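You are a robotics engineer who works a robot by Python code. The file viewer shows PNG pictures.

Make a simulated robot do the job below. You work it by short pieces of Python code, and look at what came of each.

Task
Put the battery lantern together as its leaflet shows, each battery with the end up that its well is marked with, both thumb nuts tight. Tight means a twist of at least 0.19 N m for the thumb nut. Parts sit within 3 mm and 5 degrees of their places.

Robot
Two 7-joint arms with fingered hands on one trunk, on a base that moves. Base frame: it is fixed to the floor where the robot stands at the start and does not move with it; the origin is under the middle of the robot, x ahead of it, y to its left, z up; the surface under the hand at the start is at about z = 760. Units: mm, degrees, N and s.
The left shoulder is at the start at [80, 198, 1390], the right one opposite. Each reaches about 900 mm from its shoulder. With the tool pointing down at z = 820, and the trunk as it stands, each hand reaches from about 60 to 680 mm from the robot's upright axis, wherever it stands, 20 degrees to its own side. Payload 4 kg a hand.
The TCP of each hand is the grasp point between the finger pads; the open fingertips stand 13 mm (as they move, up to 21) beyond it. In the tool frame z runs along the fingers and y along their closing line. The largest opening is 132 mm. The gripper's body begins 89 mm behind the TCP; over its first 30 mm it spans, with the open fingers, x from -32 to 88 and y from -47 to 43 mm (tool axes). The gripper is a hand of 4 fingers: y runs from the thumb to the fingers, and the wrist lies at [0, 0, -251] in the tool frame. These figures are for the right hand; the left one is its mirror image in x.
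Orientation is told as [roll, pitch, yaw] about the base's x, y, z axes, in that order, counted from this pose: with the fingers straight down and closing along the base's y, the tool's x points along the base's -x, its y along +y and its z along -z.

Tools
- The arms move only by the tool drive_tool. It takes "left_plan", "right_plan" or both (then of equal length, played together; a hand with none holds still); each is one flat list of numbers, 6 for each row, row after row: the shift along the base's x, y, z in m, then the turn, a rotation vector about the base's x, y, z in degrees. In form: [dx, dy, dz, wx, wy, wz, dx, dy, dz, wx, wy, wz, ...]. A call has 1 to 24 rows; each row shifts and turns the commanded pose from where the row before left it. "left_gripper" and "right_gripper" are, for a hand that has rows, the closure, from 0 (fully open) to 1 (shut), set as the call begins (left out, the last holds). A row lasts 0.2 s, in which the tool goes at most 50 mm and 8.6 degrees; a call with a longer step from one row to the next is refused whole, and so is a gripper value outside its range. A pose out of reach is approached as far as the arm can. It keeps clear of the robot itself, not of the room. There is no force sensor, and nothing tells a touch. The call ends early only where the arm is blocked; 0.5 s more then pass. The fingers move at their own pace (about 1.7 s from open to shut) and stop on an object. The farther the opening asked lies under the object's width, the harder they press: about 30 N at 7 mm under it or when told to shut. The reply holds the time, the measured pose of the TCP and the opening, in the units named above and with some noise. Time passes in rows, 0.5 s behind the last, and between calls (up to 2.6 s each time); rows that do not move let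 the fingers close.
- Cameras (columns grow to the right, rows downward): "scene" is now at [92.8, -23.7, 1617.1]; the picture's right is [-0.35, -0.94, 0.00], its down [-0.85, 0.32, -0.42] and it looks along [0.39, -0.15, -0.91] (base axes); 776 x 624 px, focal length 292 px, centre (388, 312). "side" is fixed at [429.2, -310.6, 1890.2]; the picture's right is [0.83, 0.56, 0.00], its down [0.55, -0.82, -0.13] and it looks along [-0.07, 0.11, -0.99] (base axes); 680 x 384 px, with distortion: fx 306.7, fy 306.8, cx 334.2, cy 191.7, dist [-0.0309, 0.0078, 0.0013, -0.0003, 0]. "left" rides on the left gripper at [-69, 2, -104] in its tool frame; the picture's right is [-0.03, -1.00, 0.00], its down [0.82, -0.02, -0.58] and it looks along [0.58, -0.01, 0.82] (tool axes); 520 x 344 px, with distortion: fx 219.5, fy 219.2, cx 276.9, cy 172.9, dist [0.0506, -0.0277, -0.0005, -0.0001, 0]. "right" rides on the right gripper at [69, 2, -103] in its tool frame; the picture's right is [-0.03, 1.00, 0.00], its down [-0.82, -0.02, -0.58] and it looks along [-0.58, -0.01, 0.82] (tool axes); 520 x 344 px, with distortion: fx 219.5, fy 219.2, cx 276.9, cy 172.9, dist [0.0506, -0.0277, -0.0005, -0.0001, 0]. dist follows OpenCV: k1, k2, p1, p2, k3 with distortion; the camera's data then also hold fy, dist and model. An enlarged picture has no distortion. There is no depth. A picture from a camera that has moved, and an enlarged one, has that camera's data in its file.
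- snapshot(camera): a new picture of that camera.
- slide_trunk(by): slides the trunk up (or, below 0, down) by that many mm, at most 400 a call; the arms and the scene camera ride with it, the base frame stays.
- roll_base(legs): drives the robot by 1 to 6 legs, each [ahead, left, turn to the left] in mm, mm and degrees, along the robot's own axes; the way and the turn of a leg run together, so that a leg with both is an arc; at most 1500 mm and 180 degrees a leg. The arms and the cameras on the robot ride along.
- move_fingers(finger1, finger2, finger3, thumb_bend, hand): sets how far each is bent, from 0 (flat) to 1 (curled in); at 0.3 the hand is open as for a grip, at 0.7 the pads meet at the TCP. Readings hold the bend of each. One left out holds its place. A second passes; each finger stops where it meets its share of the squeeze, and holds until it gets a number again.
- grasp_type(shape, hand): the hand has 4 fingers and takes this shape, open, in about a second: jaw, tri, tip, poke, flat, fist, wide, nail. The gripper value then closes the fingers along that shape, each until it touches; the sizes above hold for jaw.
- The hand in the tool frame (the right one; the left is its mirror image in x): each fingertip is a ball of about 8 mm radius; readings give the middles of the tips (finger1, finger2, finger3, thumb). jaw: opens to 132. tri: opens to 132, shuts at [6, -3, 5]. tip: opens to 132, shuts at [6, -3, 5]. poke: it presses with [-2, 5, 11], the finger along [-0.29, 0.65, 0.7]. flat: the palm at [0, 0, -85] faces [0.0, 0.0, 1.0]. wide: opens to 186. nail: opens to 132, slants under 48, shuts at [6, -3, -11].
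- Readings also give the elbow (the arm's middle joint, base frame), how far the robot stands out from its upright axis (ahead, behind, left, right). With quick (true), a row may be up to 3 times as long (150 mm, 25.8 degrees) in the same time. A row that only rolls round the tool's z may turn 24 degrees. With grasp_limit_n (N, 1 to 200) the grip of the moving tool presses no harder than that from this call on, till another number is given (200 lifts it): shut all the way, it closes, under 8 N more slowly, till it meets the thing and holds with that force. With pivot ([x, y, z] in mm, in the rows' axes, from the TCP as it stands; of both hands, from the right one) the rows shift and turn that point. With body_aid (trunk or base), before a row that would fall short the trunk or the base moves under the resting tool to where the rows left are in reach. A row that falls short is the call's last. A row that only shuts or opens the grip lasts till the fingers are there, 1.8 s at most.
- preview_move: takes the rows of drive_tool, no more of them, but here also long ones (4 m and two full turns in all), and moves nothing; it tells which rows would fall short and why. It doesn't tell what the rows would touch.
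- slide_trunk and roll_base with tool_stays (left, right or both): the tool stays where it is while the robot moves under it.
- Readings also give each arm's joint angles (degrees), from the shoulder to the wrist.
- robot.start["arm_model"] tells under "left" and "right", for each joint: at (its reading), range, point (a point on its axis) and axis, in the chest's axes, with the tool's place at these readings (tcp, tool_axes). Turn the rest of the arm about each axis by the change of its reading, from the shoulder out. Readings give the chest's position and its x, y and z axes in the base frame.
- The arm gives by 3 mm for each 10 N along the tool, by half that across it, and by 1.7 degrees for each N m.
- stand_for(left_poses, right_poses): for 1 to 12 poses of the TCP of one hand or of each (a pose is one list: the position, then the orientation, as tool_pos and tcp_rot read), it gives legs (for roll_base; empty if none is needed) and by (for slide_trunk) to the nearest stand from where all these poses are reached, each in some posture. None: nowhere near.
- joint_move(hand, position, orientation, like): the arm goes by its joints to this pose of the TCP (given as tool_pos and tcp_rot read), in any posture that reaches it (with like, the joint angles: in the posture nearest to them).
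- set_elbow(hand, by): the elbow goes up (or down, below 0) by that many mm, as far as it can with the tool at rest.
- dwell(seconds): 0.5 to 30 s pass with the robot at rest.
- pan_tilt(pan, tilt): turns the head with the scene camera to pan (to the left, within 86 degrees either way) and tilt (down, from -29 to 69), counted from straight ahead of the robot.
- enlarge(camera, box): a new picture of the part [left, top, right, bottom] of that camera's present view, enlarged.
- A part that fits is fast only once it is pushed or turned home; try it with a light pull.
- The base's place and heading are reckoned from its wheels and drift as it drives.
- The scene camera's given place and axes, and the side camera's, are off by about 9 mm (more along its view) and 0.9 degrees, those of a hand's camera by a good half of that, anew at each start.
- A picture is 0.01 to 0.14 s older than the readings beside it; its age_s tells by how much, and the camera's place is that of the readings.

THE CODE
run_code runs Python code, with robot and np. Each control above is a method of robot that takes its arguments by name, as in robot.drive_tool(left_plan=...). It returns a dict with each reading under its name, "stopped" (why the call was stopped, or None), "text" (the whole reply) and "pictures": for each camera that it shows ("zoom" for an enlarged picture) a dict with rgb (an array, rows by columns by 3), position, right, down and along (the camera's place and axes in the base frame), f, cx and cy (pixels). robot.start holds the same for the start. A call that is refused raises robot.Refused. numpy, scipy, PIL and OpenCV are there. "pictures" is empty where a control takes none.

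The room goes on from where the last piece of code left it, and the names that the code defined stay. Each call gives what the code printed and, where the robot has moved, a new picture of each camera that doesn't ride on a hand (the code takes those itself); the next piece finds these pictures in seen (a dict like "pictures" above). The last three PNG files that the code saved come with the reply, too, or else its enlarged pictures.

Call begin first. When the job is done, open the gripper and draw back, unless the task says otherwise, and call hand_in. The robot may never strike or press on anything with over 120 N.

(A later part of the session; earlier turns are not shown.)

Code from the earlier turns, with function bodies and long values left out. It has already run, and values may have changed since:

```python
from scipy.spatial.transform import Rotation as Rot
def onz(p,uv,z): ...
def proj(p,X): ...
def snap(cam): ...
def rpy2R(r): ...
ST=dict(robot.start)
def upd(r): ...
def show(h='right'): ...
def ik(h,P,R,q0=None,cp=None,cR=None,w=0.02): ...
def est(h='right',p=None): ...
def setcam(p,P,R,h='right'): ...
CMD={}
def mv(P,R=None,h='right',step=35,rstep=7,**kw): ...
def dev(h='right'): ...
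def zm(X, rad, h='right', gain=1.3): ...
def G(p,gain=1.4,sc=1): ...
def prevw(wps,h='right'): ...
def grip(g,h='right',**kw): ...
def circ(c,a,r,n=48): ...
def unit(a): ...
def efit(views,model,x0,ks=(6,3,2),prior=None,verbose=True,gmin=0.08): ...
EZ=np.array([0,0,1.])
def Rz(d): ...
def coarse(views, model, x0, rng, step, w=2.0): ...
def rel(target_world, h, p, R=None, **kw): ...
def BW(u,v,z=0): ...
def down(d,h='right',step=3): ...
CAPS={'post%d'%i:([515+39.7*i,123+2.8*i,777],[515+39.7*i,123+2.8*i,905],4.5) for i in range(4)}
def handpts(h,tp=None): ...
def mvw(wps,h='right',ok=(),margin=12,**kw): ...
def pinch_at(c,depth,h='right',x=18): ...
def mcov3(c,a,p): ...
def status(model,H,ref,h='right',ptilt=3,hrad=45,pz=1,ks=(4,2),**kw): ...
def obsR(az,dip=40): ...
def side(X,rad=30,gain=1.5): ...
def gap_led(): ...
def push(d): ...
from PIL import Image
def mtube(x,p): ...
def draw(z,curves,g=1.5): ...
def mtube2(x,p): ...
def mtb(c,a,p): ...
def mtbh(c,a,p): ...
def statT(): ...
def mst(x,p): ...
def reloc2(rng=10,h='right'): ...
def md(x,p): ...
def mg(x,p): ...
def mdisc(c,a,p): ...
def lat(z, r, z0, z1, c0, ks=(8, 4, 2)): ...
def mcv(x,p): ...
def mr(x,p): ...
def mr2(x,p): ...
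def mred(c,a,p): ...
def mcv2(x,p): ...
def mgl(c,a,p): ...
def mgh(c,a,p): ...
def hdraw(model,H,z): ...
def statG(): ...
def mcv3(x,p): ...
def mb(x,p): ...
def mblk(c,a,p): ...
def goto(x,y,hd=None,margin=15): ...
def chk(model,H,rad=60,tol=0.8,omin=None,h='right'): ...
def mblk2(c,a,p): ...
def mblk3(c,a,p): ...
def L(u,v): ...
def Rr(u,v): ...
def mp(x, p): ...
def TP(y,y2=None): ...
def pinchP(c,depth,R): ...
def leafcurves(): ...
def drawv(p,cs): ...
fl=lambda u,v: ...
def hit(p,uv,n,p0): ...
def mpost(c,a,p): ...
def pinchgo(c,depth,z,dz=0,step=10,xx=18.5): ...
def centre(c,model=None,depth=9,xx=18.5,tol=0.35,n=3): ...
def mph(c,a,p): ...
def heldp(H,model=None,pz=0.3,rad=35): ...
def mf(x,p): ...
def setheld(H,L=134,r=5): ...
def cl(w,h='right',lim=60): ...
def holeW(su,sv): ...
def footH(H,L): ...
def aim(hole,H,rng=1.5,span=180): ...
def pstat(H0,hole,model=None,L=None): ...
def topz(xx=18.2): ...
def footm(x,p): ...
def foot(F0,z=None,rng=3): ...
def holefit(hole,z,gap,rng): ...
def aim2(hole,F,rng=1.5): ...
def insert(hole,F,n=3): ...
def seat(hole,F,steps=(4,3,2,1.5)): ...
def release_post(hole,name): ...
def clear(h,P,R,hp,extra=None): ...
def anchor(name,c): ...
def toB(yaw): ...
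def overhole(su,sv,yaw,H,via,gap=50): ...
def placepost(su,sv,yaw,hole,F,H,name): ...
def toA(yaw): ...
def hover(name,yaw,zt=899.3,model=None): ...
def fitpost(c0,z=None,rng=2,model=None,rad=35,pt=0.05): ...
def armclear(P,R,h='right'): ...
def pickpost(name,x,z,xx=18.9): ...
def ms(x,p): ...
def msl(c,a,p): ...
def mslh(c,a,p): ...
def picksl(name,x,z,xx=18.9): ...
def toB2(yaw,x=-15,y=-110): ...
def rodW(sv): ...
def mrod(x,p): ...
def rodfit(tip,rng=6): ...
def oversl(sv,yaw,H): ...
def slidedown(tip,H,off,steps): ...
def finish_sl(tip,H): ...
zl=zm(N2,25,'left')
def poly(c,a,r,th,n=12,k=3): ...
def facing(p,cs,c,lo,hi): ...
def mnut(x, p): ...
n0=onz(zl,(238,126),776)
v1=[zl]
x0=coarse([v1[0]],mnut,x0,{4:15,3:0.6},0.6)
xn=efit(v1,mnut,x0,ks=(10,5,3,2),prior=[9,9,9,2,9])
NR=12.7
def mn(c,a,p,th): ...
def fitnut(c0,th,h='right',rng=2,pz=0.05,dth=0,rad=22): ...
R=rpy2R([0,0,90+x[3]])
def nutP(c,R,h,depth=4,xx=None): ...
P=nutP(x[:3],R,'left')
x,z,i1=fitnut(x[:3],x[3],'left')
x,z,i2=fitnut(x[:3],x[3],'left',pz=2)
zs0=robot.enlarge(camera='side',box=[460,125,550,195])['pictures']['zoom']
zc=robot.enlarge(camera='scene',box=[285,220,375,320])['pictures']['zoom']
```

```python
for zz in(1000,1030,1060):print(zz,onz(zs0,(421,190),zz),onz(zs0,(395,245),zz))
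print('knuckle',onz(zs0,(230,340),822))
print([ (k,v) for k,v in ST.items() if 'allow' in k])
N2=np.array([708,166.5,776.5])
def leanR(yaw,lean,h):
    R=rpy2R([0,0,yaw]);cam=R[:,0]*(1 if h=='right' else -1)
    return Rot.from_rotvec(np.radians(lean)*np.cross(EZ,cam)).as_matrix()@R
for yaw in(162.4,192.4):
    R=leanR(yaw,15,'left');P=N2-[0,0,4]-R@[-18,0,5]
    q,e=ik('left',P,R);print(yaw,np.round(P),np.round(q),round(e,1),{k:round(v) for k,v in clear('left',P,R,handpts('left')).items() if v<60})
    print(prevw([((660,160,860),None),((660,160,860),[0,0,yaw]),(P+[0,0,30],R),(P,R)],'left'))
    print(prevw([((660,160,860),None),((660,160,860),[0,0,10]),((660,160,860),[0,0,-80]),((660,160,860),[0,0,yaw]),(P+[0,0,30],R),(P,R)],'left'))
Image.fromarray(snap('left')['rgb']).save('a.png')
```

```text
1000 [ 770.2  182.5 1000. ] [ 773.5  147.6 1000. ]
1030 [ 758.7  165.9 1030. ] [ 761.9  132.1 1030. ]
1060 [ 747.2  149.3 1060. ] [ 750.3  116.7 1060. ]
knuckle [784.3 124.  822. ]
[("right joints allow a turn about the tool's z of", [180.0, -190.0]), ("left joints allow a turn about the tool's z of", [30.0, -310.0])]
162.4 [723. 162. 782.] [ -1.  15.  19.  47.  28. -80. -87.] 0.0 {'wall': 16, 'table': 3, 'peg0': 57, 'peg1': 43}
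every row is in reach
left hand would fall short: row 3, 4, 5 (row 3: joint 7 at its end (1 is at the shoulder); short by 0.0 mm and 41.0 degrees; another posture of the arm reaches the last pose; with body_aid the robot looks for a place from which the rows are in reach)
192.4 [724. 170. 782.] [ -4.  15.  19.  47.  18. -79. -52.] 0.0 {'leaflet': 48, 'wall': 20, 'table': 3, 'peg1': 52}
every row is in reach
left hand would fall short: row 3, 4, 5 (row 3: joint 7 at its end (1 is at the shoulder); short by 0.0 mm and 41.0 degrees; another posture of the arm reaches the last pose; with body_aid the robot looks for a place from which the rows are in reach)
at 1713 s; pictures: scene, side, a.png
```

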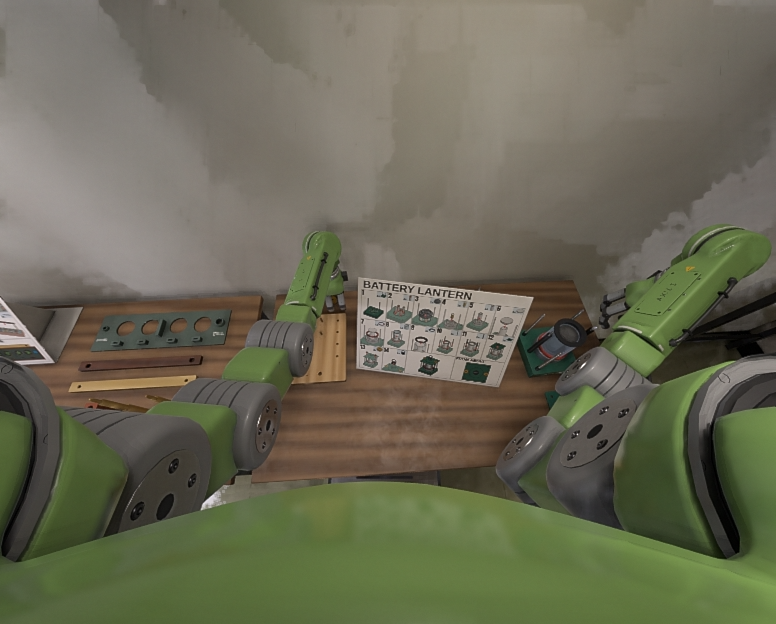

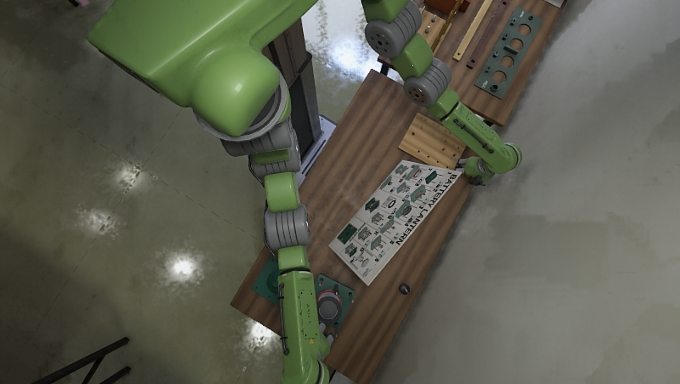

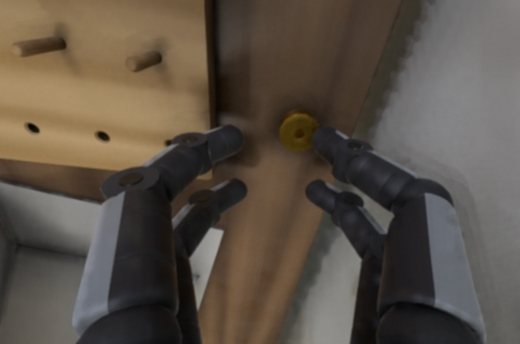

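```python
import inspect
show('left');print(N2 if 'N2' in globals() else None)
R=leanR(192.4,15,'left');print(R)
Pn=N2-[0,0,4]-R@[-18,0,5];print(Pn)
w=[((660,160,860),rpy2R([0,0,102])),((660,160,860),rpy2R([0,0,150])),((660,160,860),rpy2R([0,0,192.4])),(Pn+[0,0,60],R),(Pn+[0,0,30],R)]
cl(w,'left')
```

```text
left pos [696.9 148.1 796.9] rot [  0.   -0.3 102.1] open 37.4 q [  -4.8   24.1   16.8   40.9   29.8  -98.1 -135. ] t 1712.7
[708.  166.5 776.5]
[[ 0.9  0.2  0.3]
 [ 0.2 -1.   0.1]
 [ 0.3 -0.  -1. ]]
[723.7 170.  782. ]
every row is in reach {'leaflet': 46, 'wall': 20, 'table': 28, 'peg0': 57, 'peg1': 25}
at 1713 s; pictures: scene, side
```

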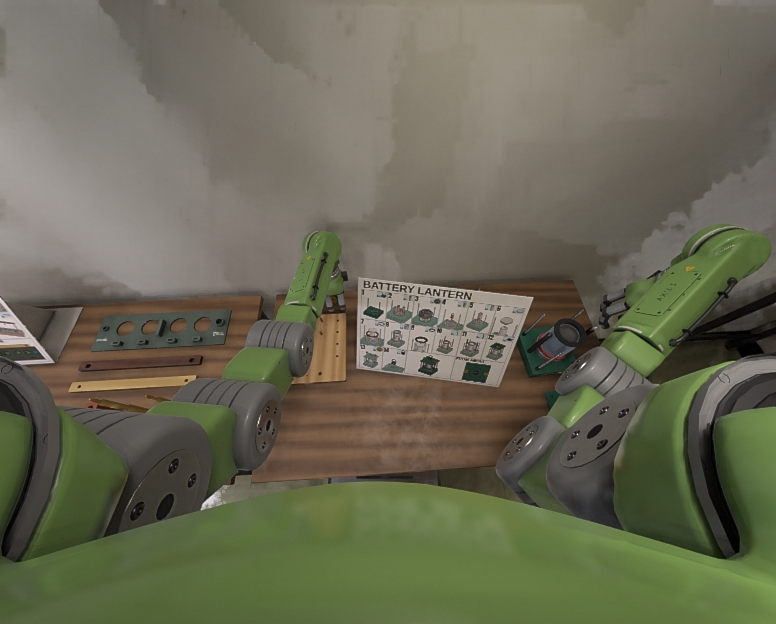

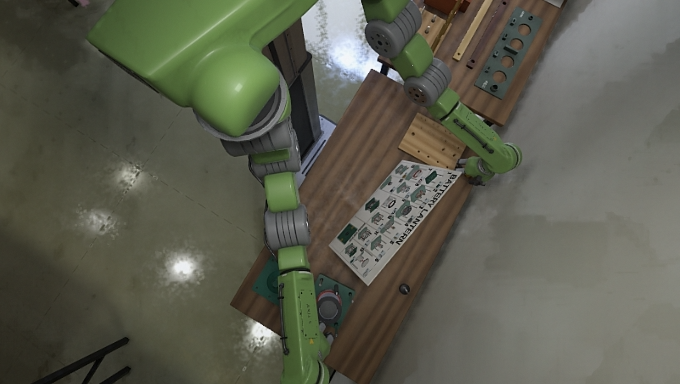

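```python
mvw(w,'left',ok=('peg',),step=25);upd(robot.dwell(seconds=0.5));show('left')
x,z,im=fitnut(N2,12.4,'left',rng=4,dth=14);print(x)
from PIL import Image
Image.fromarray(np.asarray(im)).save('a.png');s=snap('left');Image.fromarray(s['rgb']).save('b.png')
```

```text
left pos [723.8 170.1 811.7] rot [  -0.2   14.8 -168. ] open 37.4 q [ -4.    9.6  30.1  46.8  20.7 -85.5 -50. ] t 1717.9
[707.2 165.2 776.5  12.5]
at 1718 s; pictures: scene, side, a.png, b.png
```

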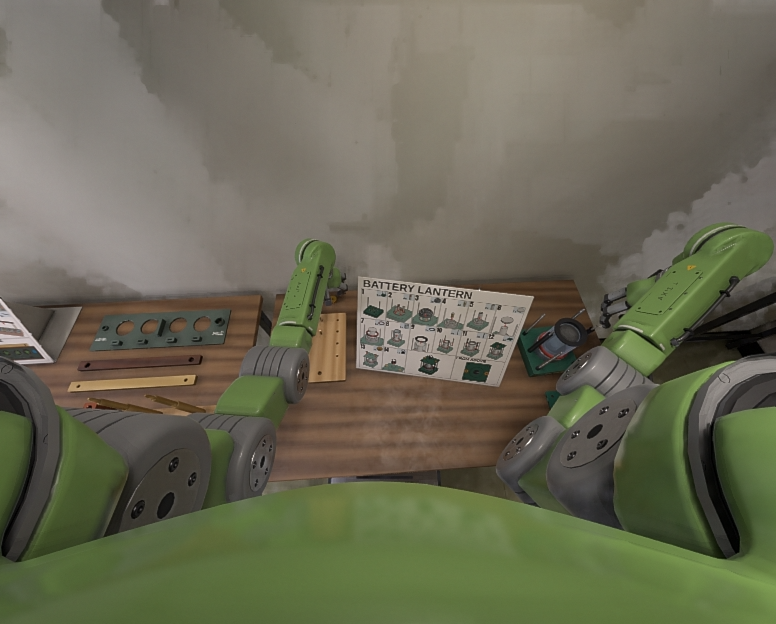

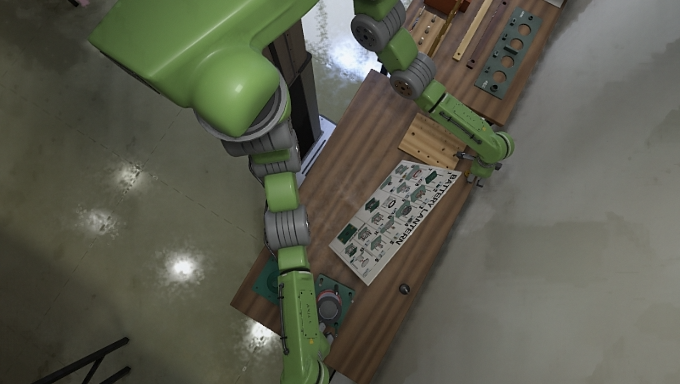

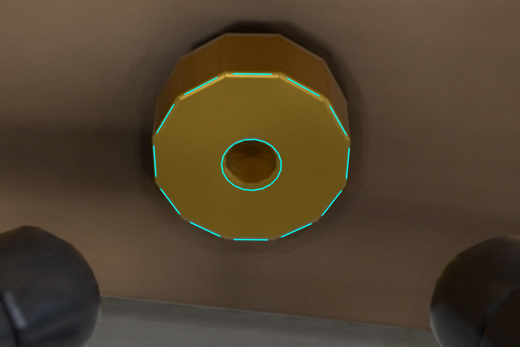

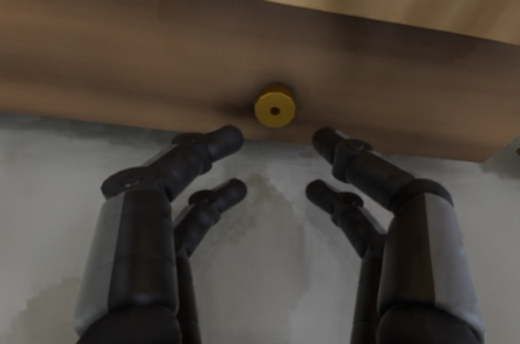

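```python
N2=x[:3].copy()
Pn=N2-[0,0,4]-R@[-18,0,5]
rel(Pn+[0,0,12],'left',z,step=8);upd(robot.dwell(seconds=0.5));show('left')
x,z,im=fitnut(N2,12.4,'left',rng=2);print(x)
N2=x[:3].copy();Pn=N2-[0,0,4]-R@[-18,0,5]
rel(Pn,'left',z,step=5);upd(robot.dwell(seconds=0.5));show('left')
x,z,im=fitnut(N2,12.4,'left',rng=2,rad=26);print(x, z['R'].T@(x[:3]-[0,0,4]-z['P']))
Image.fromarray(np.asarray(im)).save('a.png')
```

```text
left pos [723.1 168.7 793.4] rot [  -0.3   14.8 -168. ] open 37.4 q [ -4.3  11.1  27.4  44.9  19.1 -81.6 -50.9] t 1719.5
[707.2 165.2 777.7  12.3]
left pos [723.1 169.2 783.2] rot [  -0.3   14.8 -168. ] open 37.4 q [ -4.2  12.6  25.5  43.3  18.2 -79.  -51.8] t 1721.0
[705.9 164.8 777.7  12.3] [-19.2   0.4   4.5]
at 1721 s; pictures: scene, side, a.png
```

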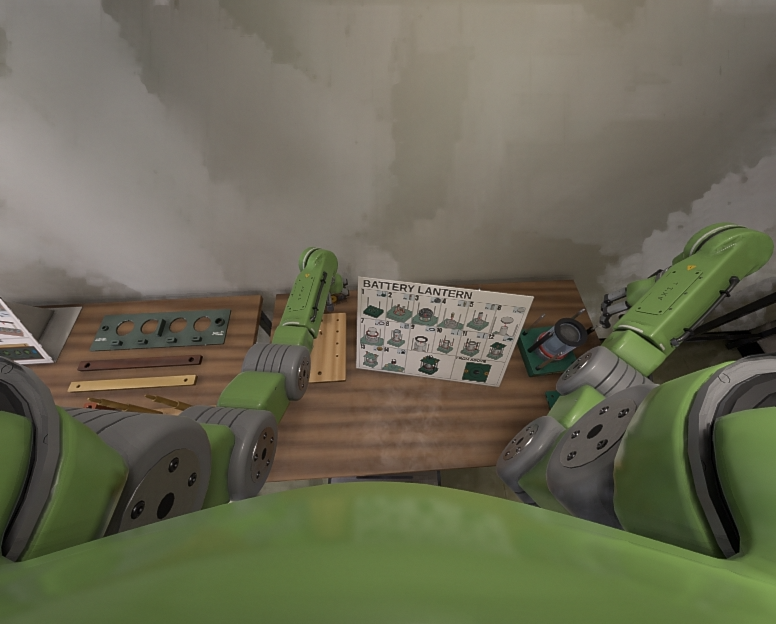

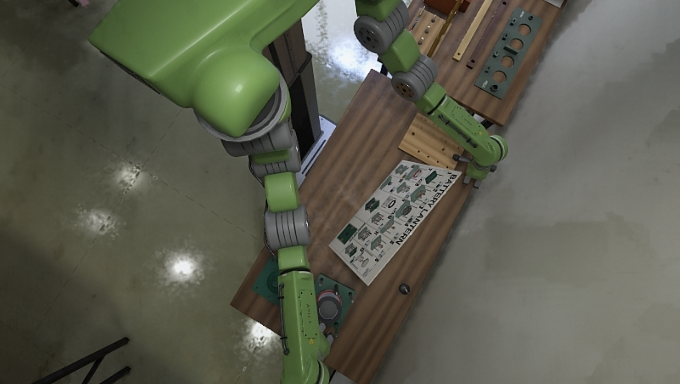

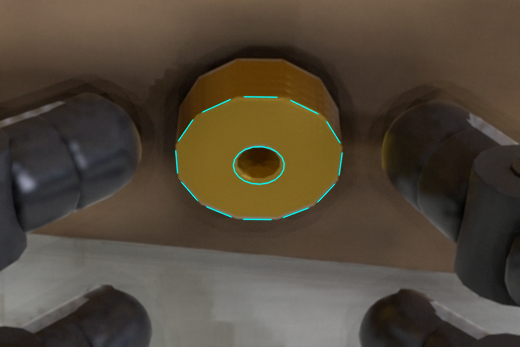

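```python
mv(CMD['left'][0]-R[:,0]*0.7-[0,0,0.7],None,'left');upd(robot.dwell(seconds=0.5))
grip(1.0,'left',grasp_limit_n=7);upd(robot.dwell(seconds=1));show('left')
grip(1.0,'left',grasp_limit_n=13);upd(robot.dwell(seconds=0.5));show('left')
z0=zm(N2,26,'left')
mv(CMD['left'][0]+[0,0,20],None,'left',step=7);upd(robot.dwell(seconds=0.5));show('left')
x,z,im=fitnut(N2+[0,0,20],12.4,'left',rng=2,rad=26);print(x, z['R'].T@(x[:3]-[0,0,4]-z['P']))
Image.fromarray(np.hstack([z0['rgb'],np.asarray(im)])).save('a.png')
```

```text
left pos [722.5 168.5 780.6] rot [  -0.3   14.8 -168. ] open 13.7 q [ -4.2  12.6  25.4  43.3  18.1 -78.8 -51.8] t 1724.4
left pos [722.6 168.5 780.6] rot [  -0.3   14.8 -168. ] open 13.7 q [ -4.2  12.6  25.4  43.3  18.1 -78.8 -51.8] t 1725.4
left pos [722.8 168.9 802.9] rot [  -0.3   14.8 -168. ] open 13.7 q [ -4.3  10.3  28.9  45.7  19.8 -83.4 -50.3] t 1726.9
[707.2 164.8 797.7  12.8] [-17.7  -0.1   5. ]
at 1727 s; pictures: scene, side, a.png
```

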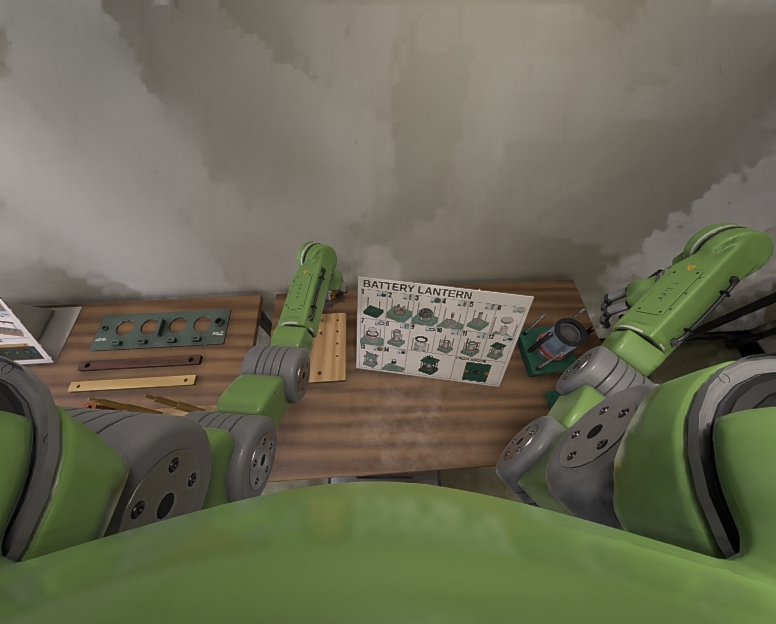

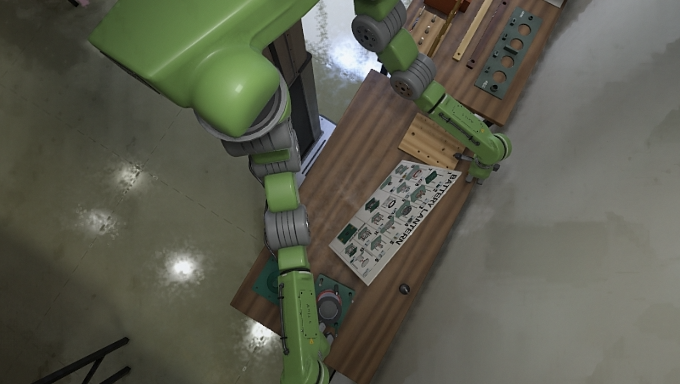

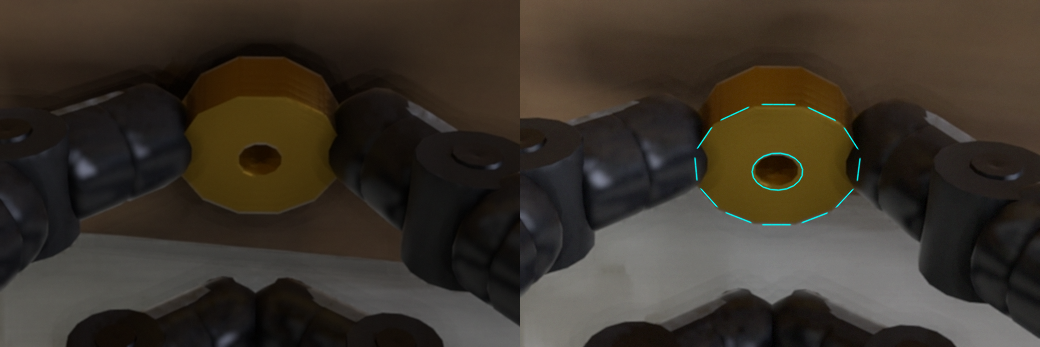

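```python
HN=z['R'].T@(x[:3]-z['P']);print(HN)
w=[((690,165,860),R),((560,170,880),R),((480,170,880),R)]
cl(w,'left')
mvw(w,'left',ok=('peg',),step=25);upd(robot.dwell(seconds=0.5));show('left')
print(ST['stands out'],ST['robot x, y, heading'])
s=snap('scene');
for X in [(370,-150,761),(370,-250,761),(350,-350,761),(300,-200,761)]: print(X,proj(s,np.array(X,float)))
```

```text
[-16.7  -0.1   1.1]
every row is in reach {'leaflet': 36, 'wall': 30, 'table': 30, 'peg0': 51, 'peg1': 45}
left pos [478.4 170.  879.7] rot [  -0.3   14.8 -168. ] open 13.7 q [  -6.8  -50.4   53.5   96.    27.3 -102.4  -41. ] t 1731.2
[463.0, 275.0, 275.0, 616.0] [117.3, -24.2, 1.8]
(370, -150, 761) [435.2 409.2]
(370, -250, 761) [471.  410.3]
(350, -350, 761) [508.1 419. ]
(300, -200, 761) [455.  436.8]
at 1731 s; pictures: scene, side
```

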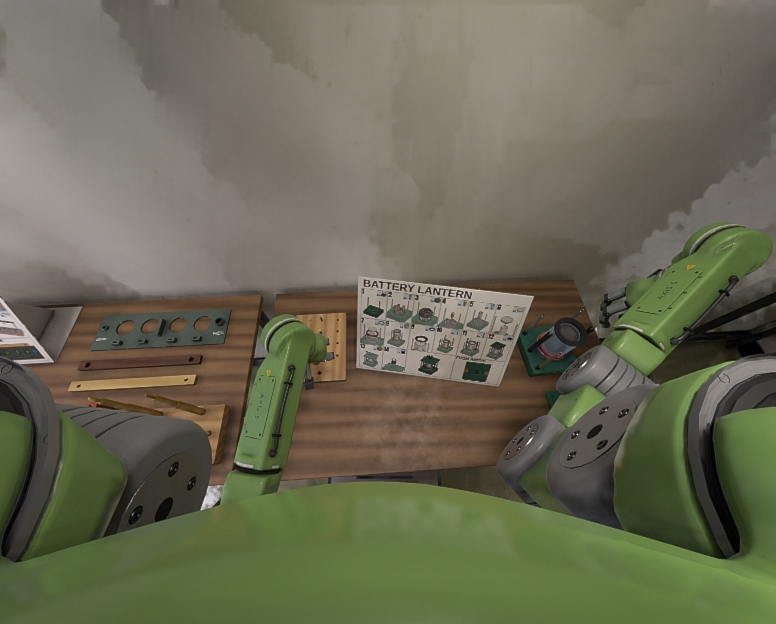

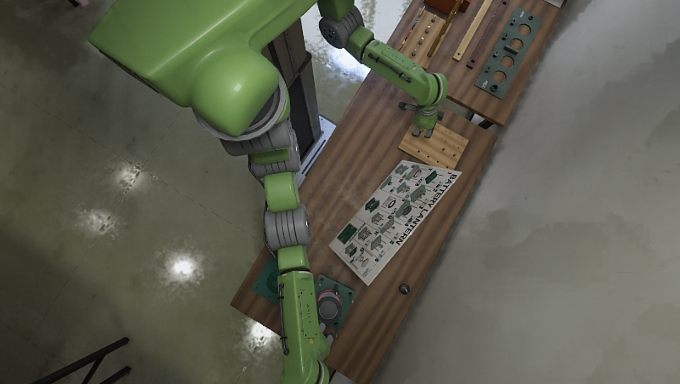

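```python
goto(11,-20);show('left')
w=[((350,20,870),leanR(170,15,'left'))];cl(w,'left');mvw(w,'left',step=25)
goto(20,-120);show('left');show('right')
R=leanR(140,15,'left');Tn=np.array([345,-320,776.5]);Pn=Tn-R@HN
w=[((340,-200,850),leanR(150,15,'left')),(Pn+[0,0,25],R)];cl(w,'left')
```

```text
left {'leaflet': 62}
right {'lp_fr': 68, 'lp_nr': 53, 'slv-1': 60, 'rod-1': 44, 'lan': 65}
base [117.3 -24.2   1.8] -> [16.8, -18.3, 1.8] None
left pos [375.  174.3 879.1] rot [  -0.4   15.  -167.7] open 13.7 q [  -6.8  -50.4   53.5   96.1   27.3 -102.4  -41. ] t 1734.1
every row is in reach {}
left {}
right {'lp_nr': 58}
base [ 12.6 -20.5   2. ] -> [20.4, -119.3, 2.0] None
left pos [354.3 -76.7 868.8] rot [  0.2  15.1 169.9] open 13.7 q [ -38.9  -46.5   54.2   90.5   24.9 -102.   -31.5] t 1738.7
right pos [ 447.6 -655.9  995.2] rot [  0.   -0.1 -20.2] open 18.7 q [ 47.3   5.   60.   45.1 124.5 142.2   9.2] t 1738.7
every row is in reach {'leaflet': 59, 'table': 27}
at 1739 s; pictures: scene, side
```

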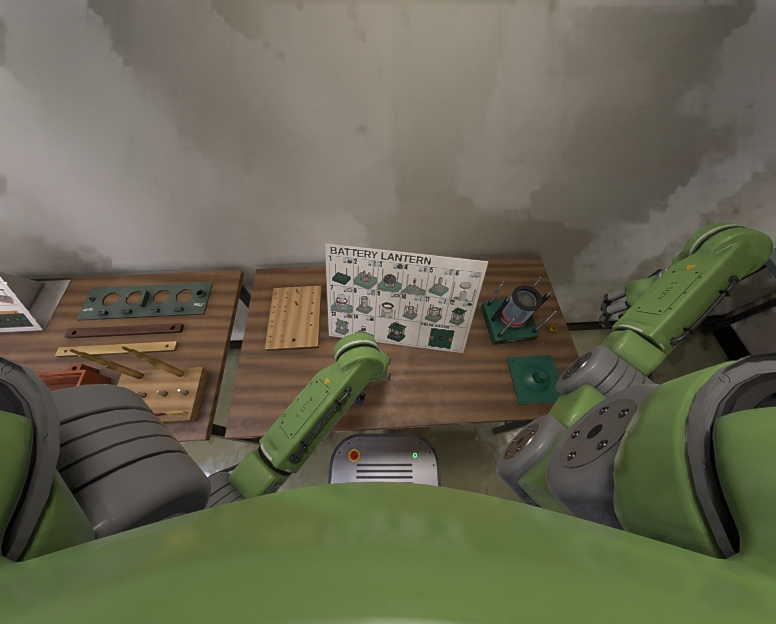

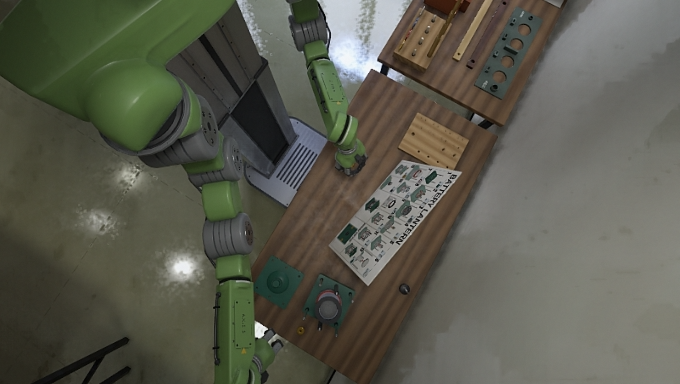

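```python
s=snap('scene')
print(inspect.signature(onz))
for uv in [(300,434),(400,427),(480,423)]:
    try: print(onz(s,uv,761))
    except Exception as e: print(onz(s,uv[0],uv[1],761))
Tn=np.array([355,-310,776.5]);Pn=Tn-R@HN
w=[((345,-200,850),leanR(150,15,'left')),(Pn+[0,0,20],R)]
mvw(w,'left',step=20);upd(robot.dwell(seconds=0.5));show('left')
P_,R_=est('left')
x,z,im=fitnut(P_+R_@HN,140,'left',rng=1,rad=26);print(x, z['R'].T@(x[:3]-z['P']))
Image.fromarray(np.asarray(im)).save('a.png')
```

```text
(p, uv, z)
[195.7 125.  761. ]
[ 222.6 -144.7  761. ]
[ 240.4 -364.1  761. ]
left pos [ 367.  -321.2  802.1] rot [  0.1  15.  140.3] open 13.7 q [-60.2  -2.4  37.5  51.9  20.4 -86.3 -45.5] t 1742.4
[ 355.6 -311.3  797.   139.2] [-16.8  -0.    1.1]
at 1742 s; pictures: scene, side, a.png
```

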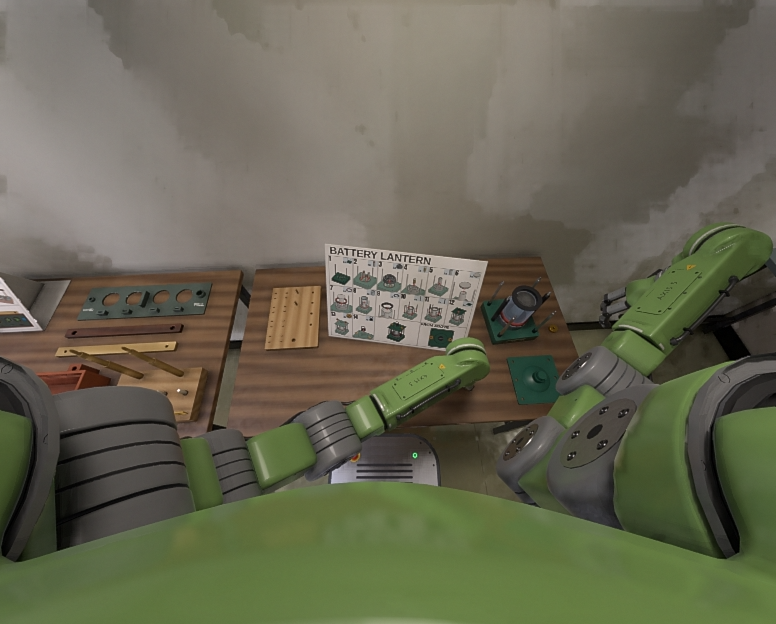

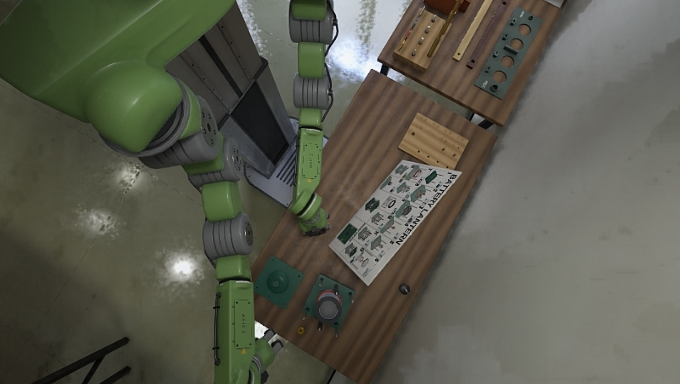

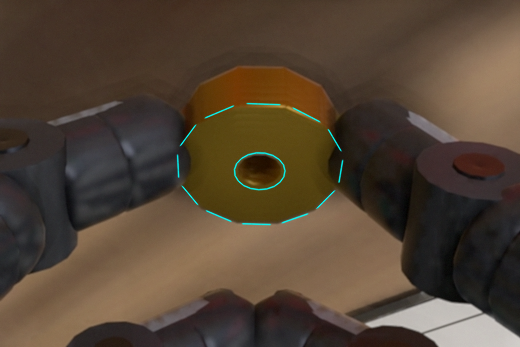

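```python
print(dev('left'))
down(15,'left',step=6);print(est('left')[0],dev('left'))
for i in range(4):
    down(1.5,'left');print(est('left')[0],dev('left'))
z=zm(est('left')[0]+R@HN,26,'left');Image.fromarray(z['rgb']).save('a.png')
```

```text
[ 0.8 -1.3  0.5 -0.1  0.1  0.2]
[ 367.2 -322.7  787.5] [ 0.2 -2.4  0.6 -0.1  0.1  0.3]
[ 367.8 -322.5  787.4] [ 0.8 -2.2  2.  -0.1  0.1  0.3]
[ 367.8 -321.9  786.1] [ 0.7 -1.7  2.2 -0.1  0.1  0.2]
[ 367.6 -322.3  783.8] [ 0.6 -2.1  1.4 -0.1  0.   0.2]
[ 368.  -322.4  781.9] [ 0.9 -2.1  1.  -0.2  0.1  0.3]
at 1749 s; pictures: scene, side, a.png
```

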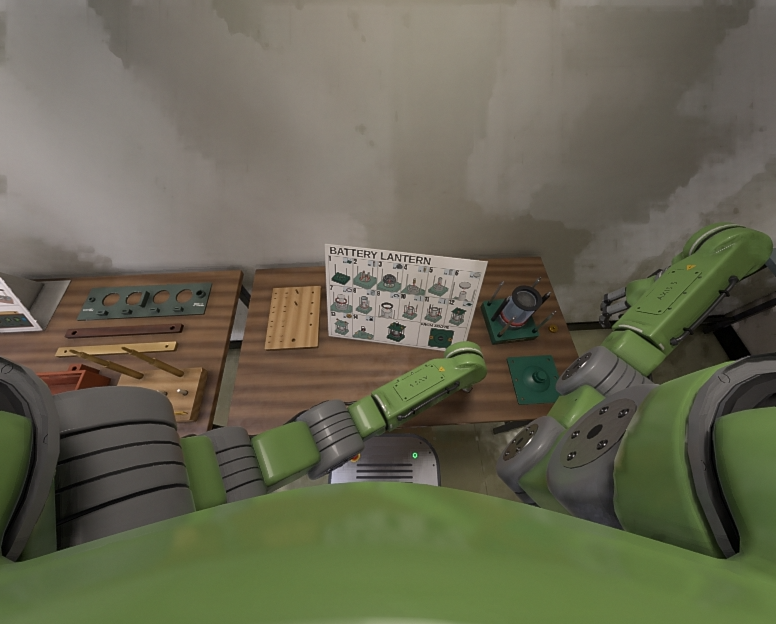

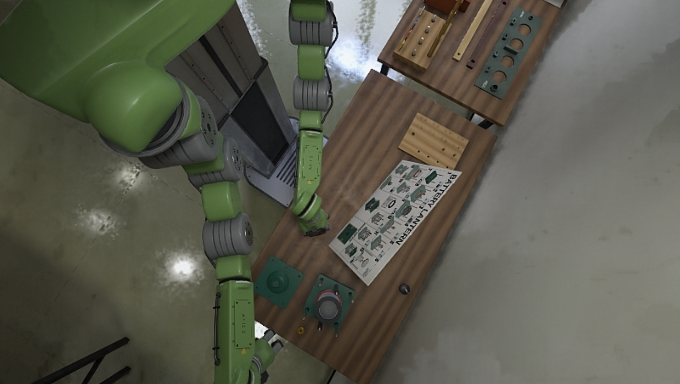

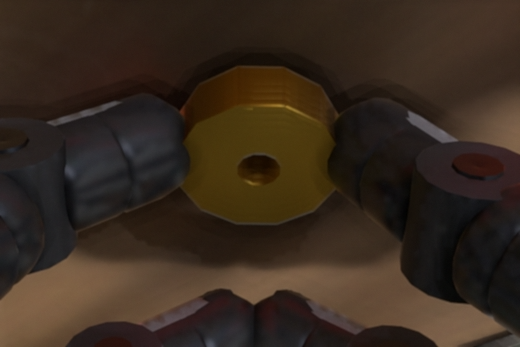

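```python
for i in range(2):
    down(1.2,'left');print(est('left')[0],dev('left'))
grip(0.74,'left');upd(robot.dwell(seconds=1));show('left')
mv(CMD['left'][0]+[0,0,25],None,'left',step=8);upd(robot.dwell(seconds=0.5))
x,z,im=fitnut(np.array([356,-312,776.5]),139,'left',rng=3,rad=26,dth=10);print(x);N2=x.copy()
Image.fromarray(np.asarray(im)).save('a.png')
```

```text
[ 367.9 -322.3  781.4] [ 0.8 -2.1  1.7 -0.1  0.1  0.3]
[ 367.8 -321.9  781.4] [ 0.7 -1.7  2.9 -0.   0.2  0.3]
left pos [ 368.6 -320.7  780.1] rot [  0.1  15.  140.3] open 34.3 q [-60.2   0.   34.   49.3  18.5 -81.5 -47. ] t 1752.8
[ 355.  -310.9  776.5  140.7]
at 1755 s; pictures: scene, side, a.png
```

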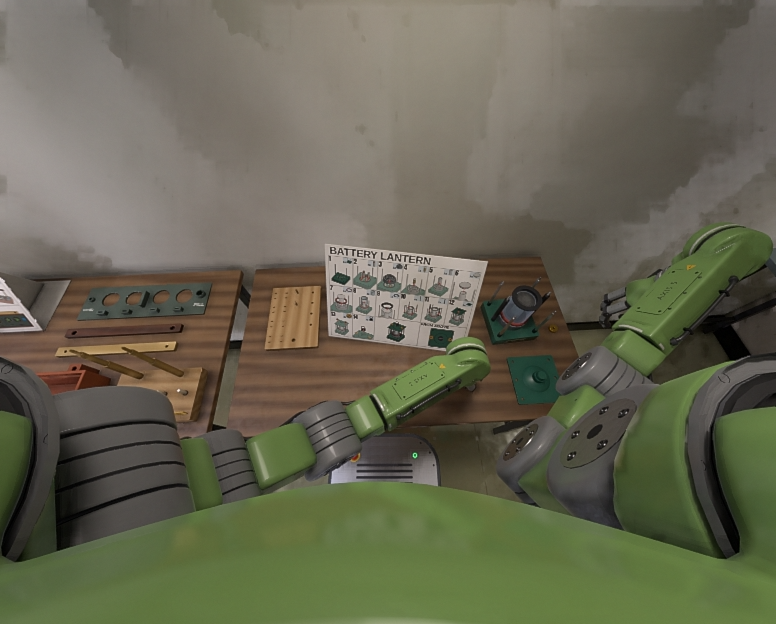

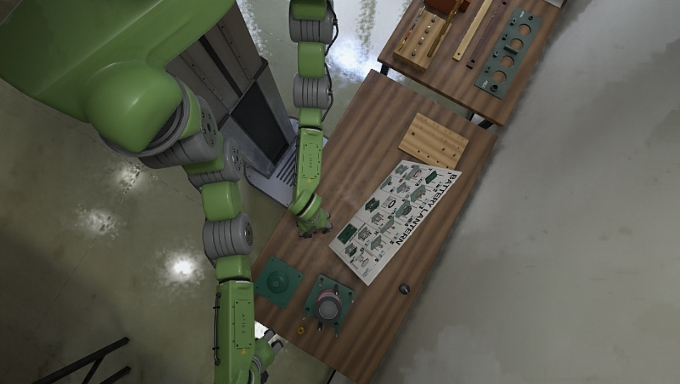

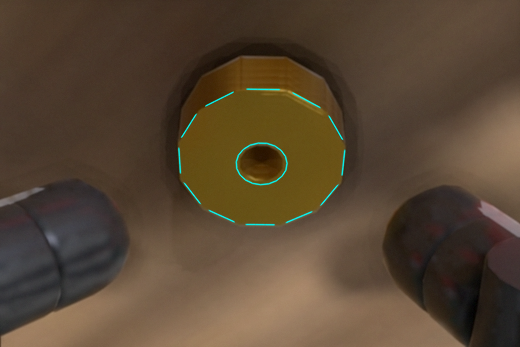

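```python
print(obsR(-55,38)); print(R)
CAPS['nut2']=(np.array([355,-311,768.]),np.array([355,-311,768.]),14)
mv(CMD['left'][0]+[-10,10,65],None,'left',step=20)
for az,el in [(-55,38),(-50,38)]:
    Ro=obsR(az,el);print(Rot.from_matrix(Ro@R.T).as_rotvec(degrees=True))
    w=[((340,-280,880),leanR(125,25,'left')),((380,-300,880),Ro)];cl(w,'left');print(ik('left',np.array([380,-300,880.]),Ro))
```

```text
[[ 0.4 -0.8  0.5]
 [-0.5 -0.6 -0.6]
 [ 0.8  0.  -0.6]]
[[ 0.7 -0.6  0.2]
 [-0.6 -0.8 -0.2]
 [ 0.3  0.  -1. ]]
[-27.4 -25.1 -14.5]
every row is in reach {}
(array([-53.9, -29.7,  36.4,  82.8,  15.2, -43.6, -83.7]), np.float64(0.015499913127270074))
[-26.2 -26.2  -9.6]
every row is in reach {}
(array([-57.5, -30.1,  37.3,  82.1,   4.2, -43.6, -69.6]), np.float64(0.012818546748621294))
at 1757 s; pictures: scene, side
```

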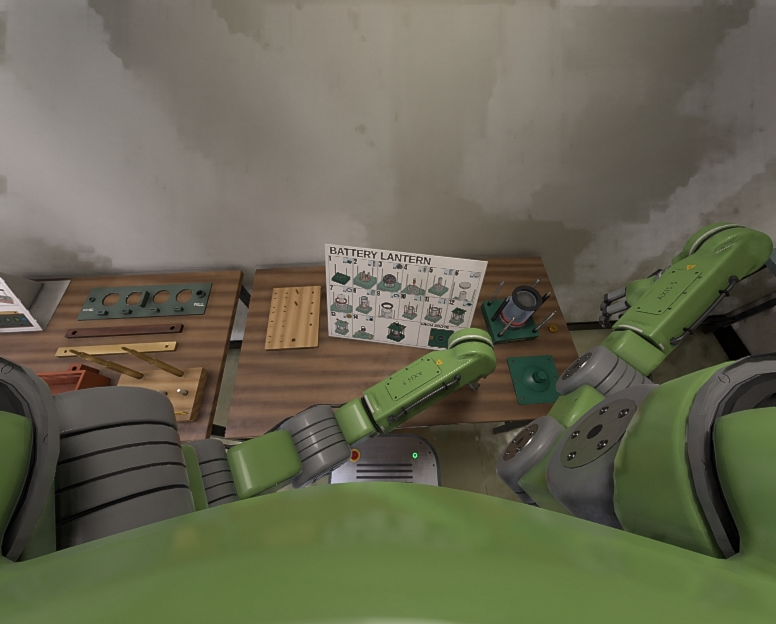

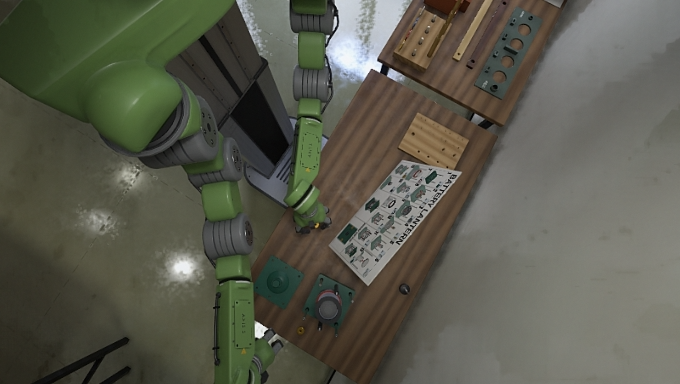

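```python
Ro=obsR(-52,38)
w=[((340,-280,880),leanR(125,25,'left')),((385,-305,880),Ro)];mvw(w,'left',step=25)
w_=grip(0.0,'left');upd(robot.dwell(seconds=1));show('left')
a=side(BW(0,0,70),110);Image.fromarray(np.asarray(a)).resize((1040,688)).save('a.png')
s=snap('scene');u0,v0=proj(s,np.array([500,-150,850.]))
z=robot.enlarge(camera='scene',box=[320,295,480,360])['pictures']['zoom'];Image.fromarray(z['rgb']).save('b.png')
```

```text
left pos [ 386.1 -307.   879.5] rot [ -0.1  52.1 127.9] open 131.8 q [-55.9 -27.8  35.5  82.2   8.9 -43.8 -75.7] t 1761.1
at 1761 s; pictures: scene, side, a.png, b.png
```

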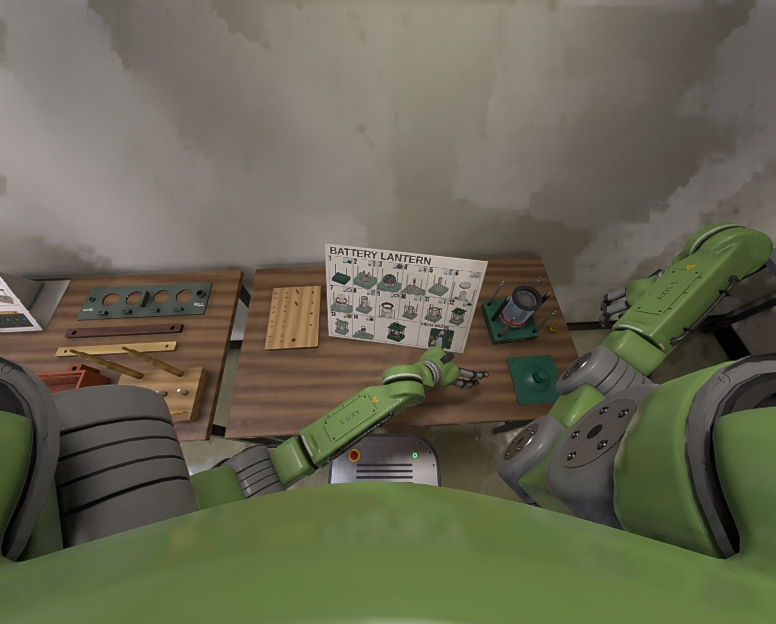

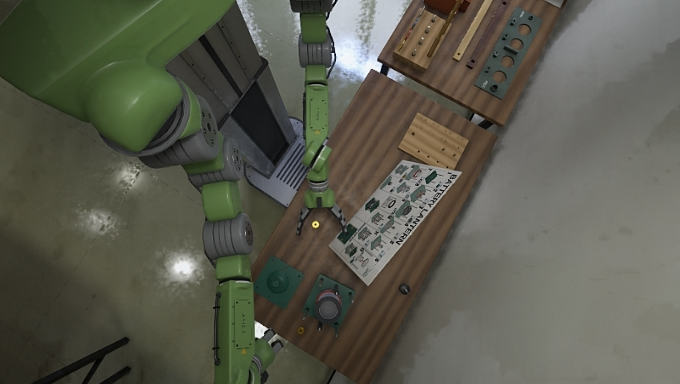

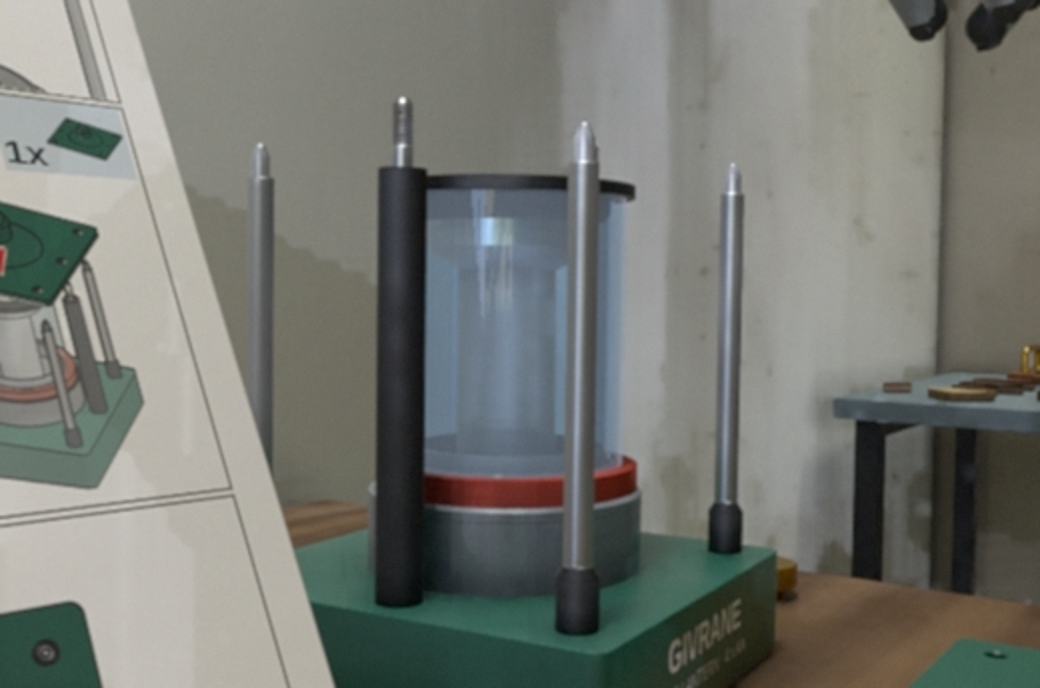

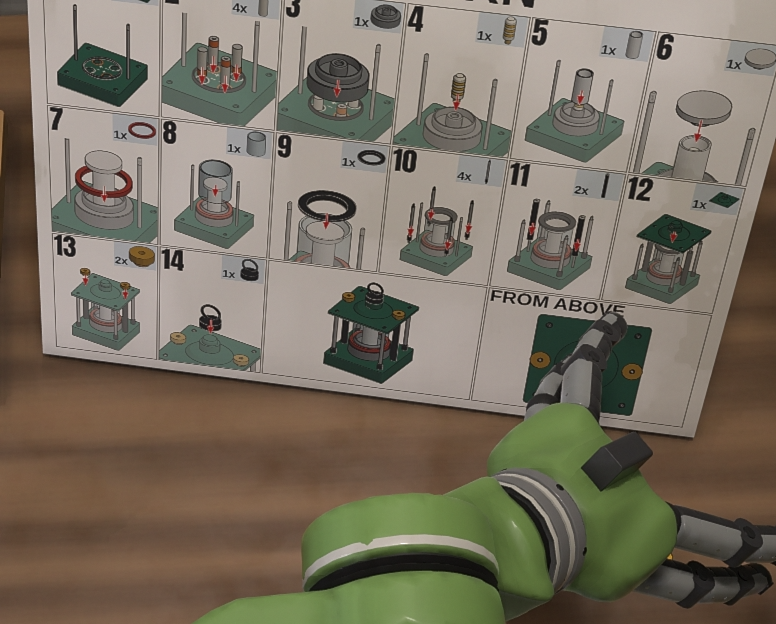

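```python
show('right')
w=[((420,-680,960),rpy2R([0,0,-20])),((375,-600,900),rpy2R([0,0,-5])),((365,-555,880),rpy2R([0,0,4]))];cl(w)
mvw(w,step=25);grip(0.55);upd(robot.dwell(seconds=1));show()
s=snap('right');Image.fromarray(G(s,1.3)).resize((1040,688)).save('a.png')
```

```text
right pos [ 446.5 -656.5  994.8] rot [  0.    0.  -20.2] open 18.7 q [ 47.3   4.9  60.1  45.2 124.4 142.3   9.2] t 1761.1
every row is in reach {}
right pos [ 364.3 -554.4  881.4] rot [0.2 0.1 4. ] open 58.2 q [ 45.2 -26.2  58.1  69.5 135.1 126.8  -2.4] t 1766.2
at 1766 s; pictures: scene, side, a.png
```

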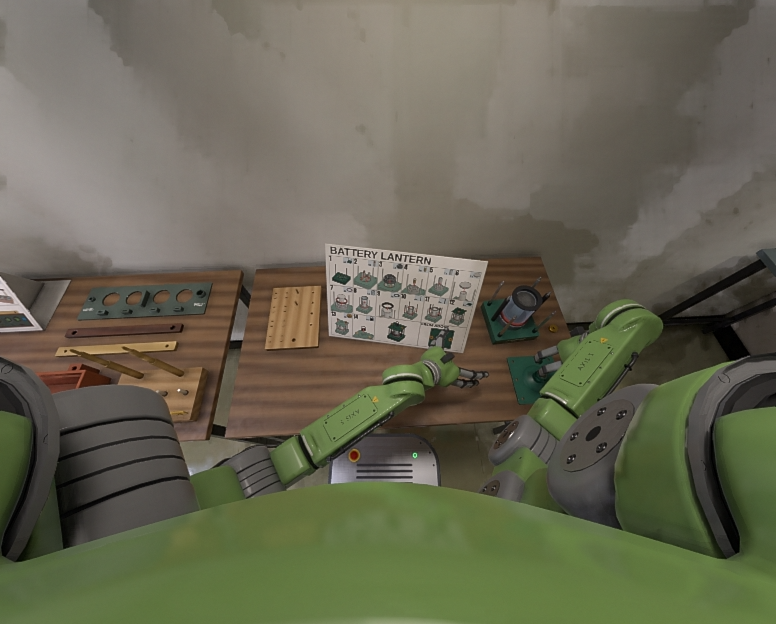

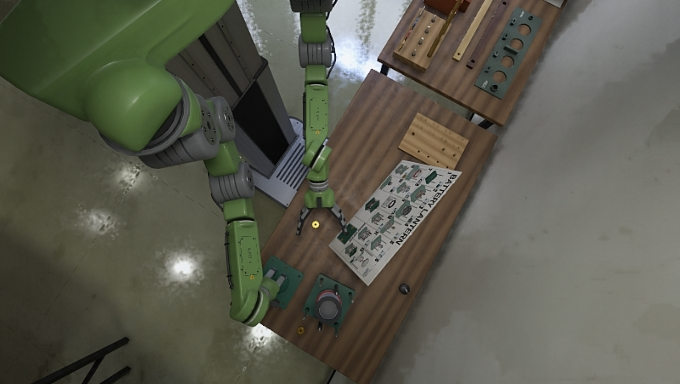

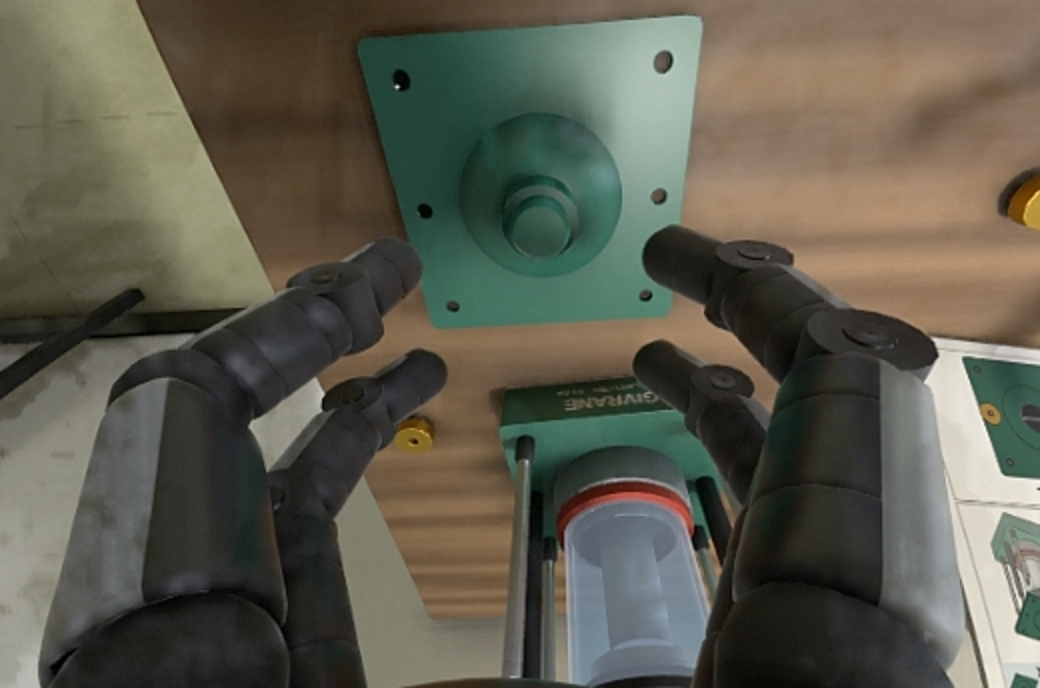

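```python
s=snap('right');P_,R_=est('right',s);s=setcam(s,P_,R_,'right')
pts=[(401,80),(664,61),(425,211),(659,196),(453,306),(646,296)]
W=np.array([onz(s,((u+0.5)/2-0.5,(v+0.5)/2-0.5),766) for u,v in pts]);print(W,W.mean(0))
LC=W.mean(0)
z=zm(LC+[0,0,5],80);
LHOL=[(-54.68,-54.68),(-54.68,54.68),(0,-57.65),(0,57.65),(54.68,-54.68),(54.68,54.68)]
def mlid(c,yaw,rh=3.6,tilt=(0,0),idx=range(6)):
    Rl=Rot.from_rotvec([tilt[0],tilt[1],0],degrees=True).as_matrix()@Rz(yaw)
    return [circ(np.array(c)+Rl@[LHOL[i][0],LHOL[i][1],0],Rl[:,2],rh,24) for i in idx]
d=(W[1]-W[0])+(W[3]-W[2])+(W[5]-W[4]);y0=np.degrees(np.arctan2(-d[0],d[1]));print(y0)
x=efit([z],lambda x,p:mlid(x[:3],x[3],x[4]),np.r_[LC,y0,3.6],ks=(5,3,2),prior=[9,9,9,9,9]);LX=x
im=draw(z,mlid(x[:3],x[3],x[4]),1.3)
z2=zm(LC+[0,0,20],40)
b=side(LC+[0,0,15],60)
Image.fromarray(np.vstack([np.hstack([im,G(z2,1.5)]),np.hstack([b,b*0])])).save('a.png')
```

```text
[[ 315.1 -614.5  766. ]
 [ 305.1 -504.9  766. ]
 [ 370.1 -612.6  766. ]
 [ 359.5 -497.4  766. ]
 [ 424.2 -604.6  766. ]
 [ 414.9 -495.1  766. ]] [ 364.8 -554.8  766. ]
5.127114710083575
fit [ 364.99 -554.57  766.74    5.15    3.76] med 0.25 ok 1.0
at 1766 s; pictures: a.png
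```

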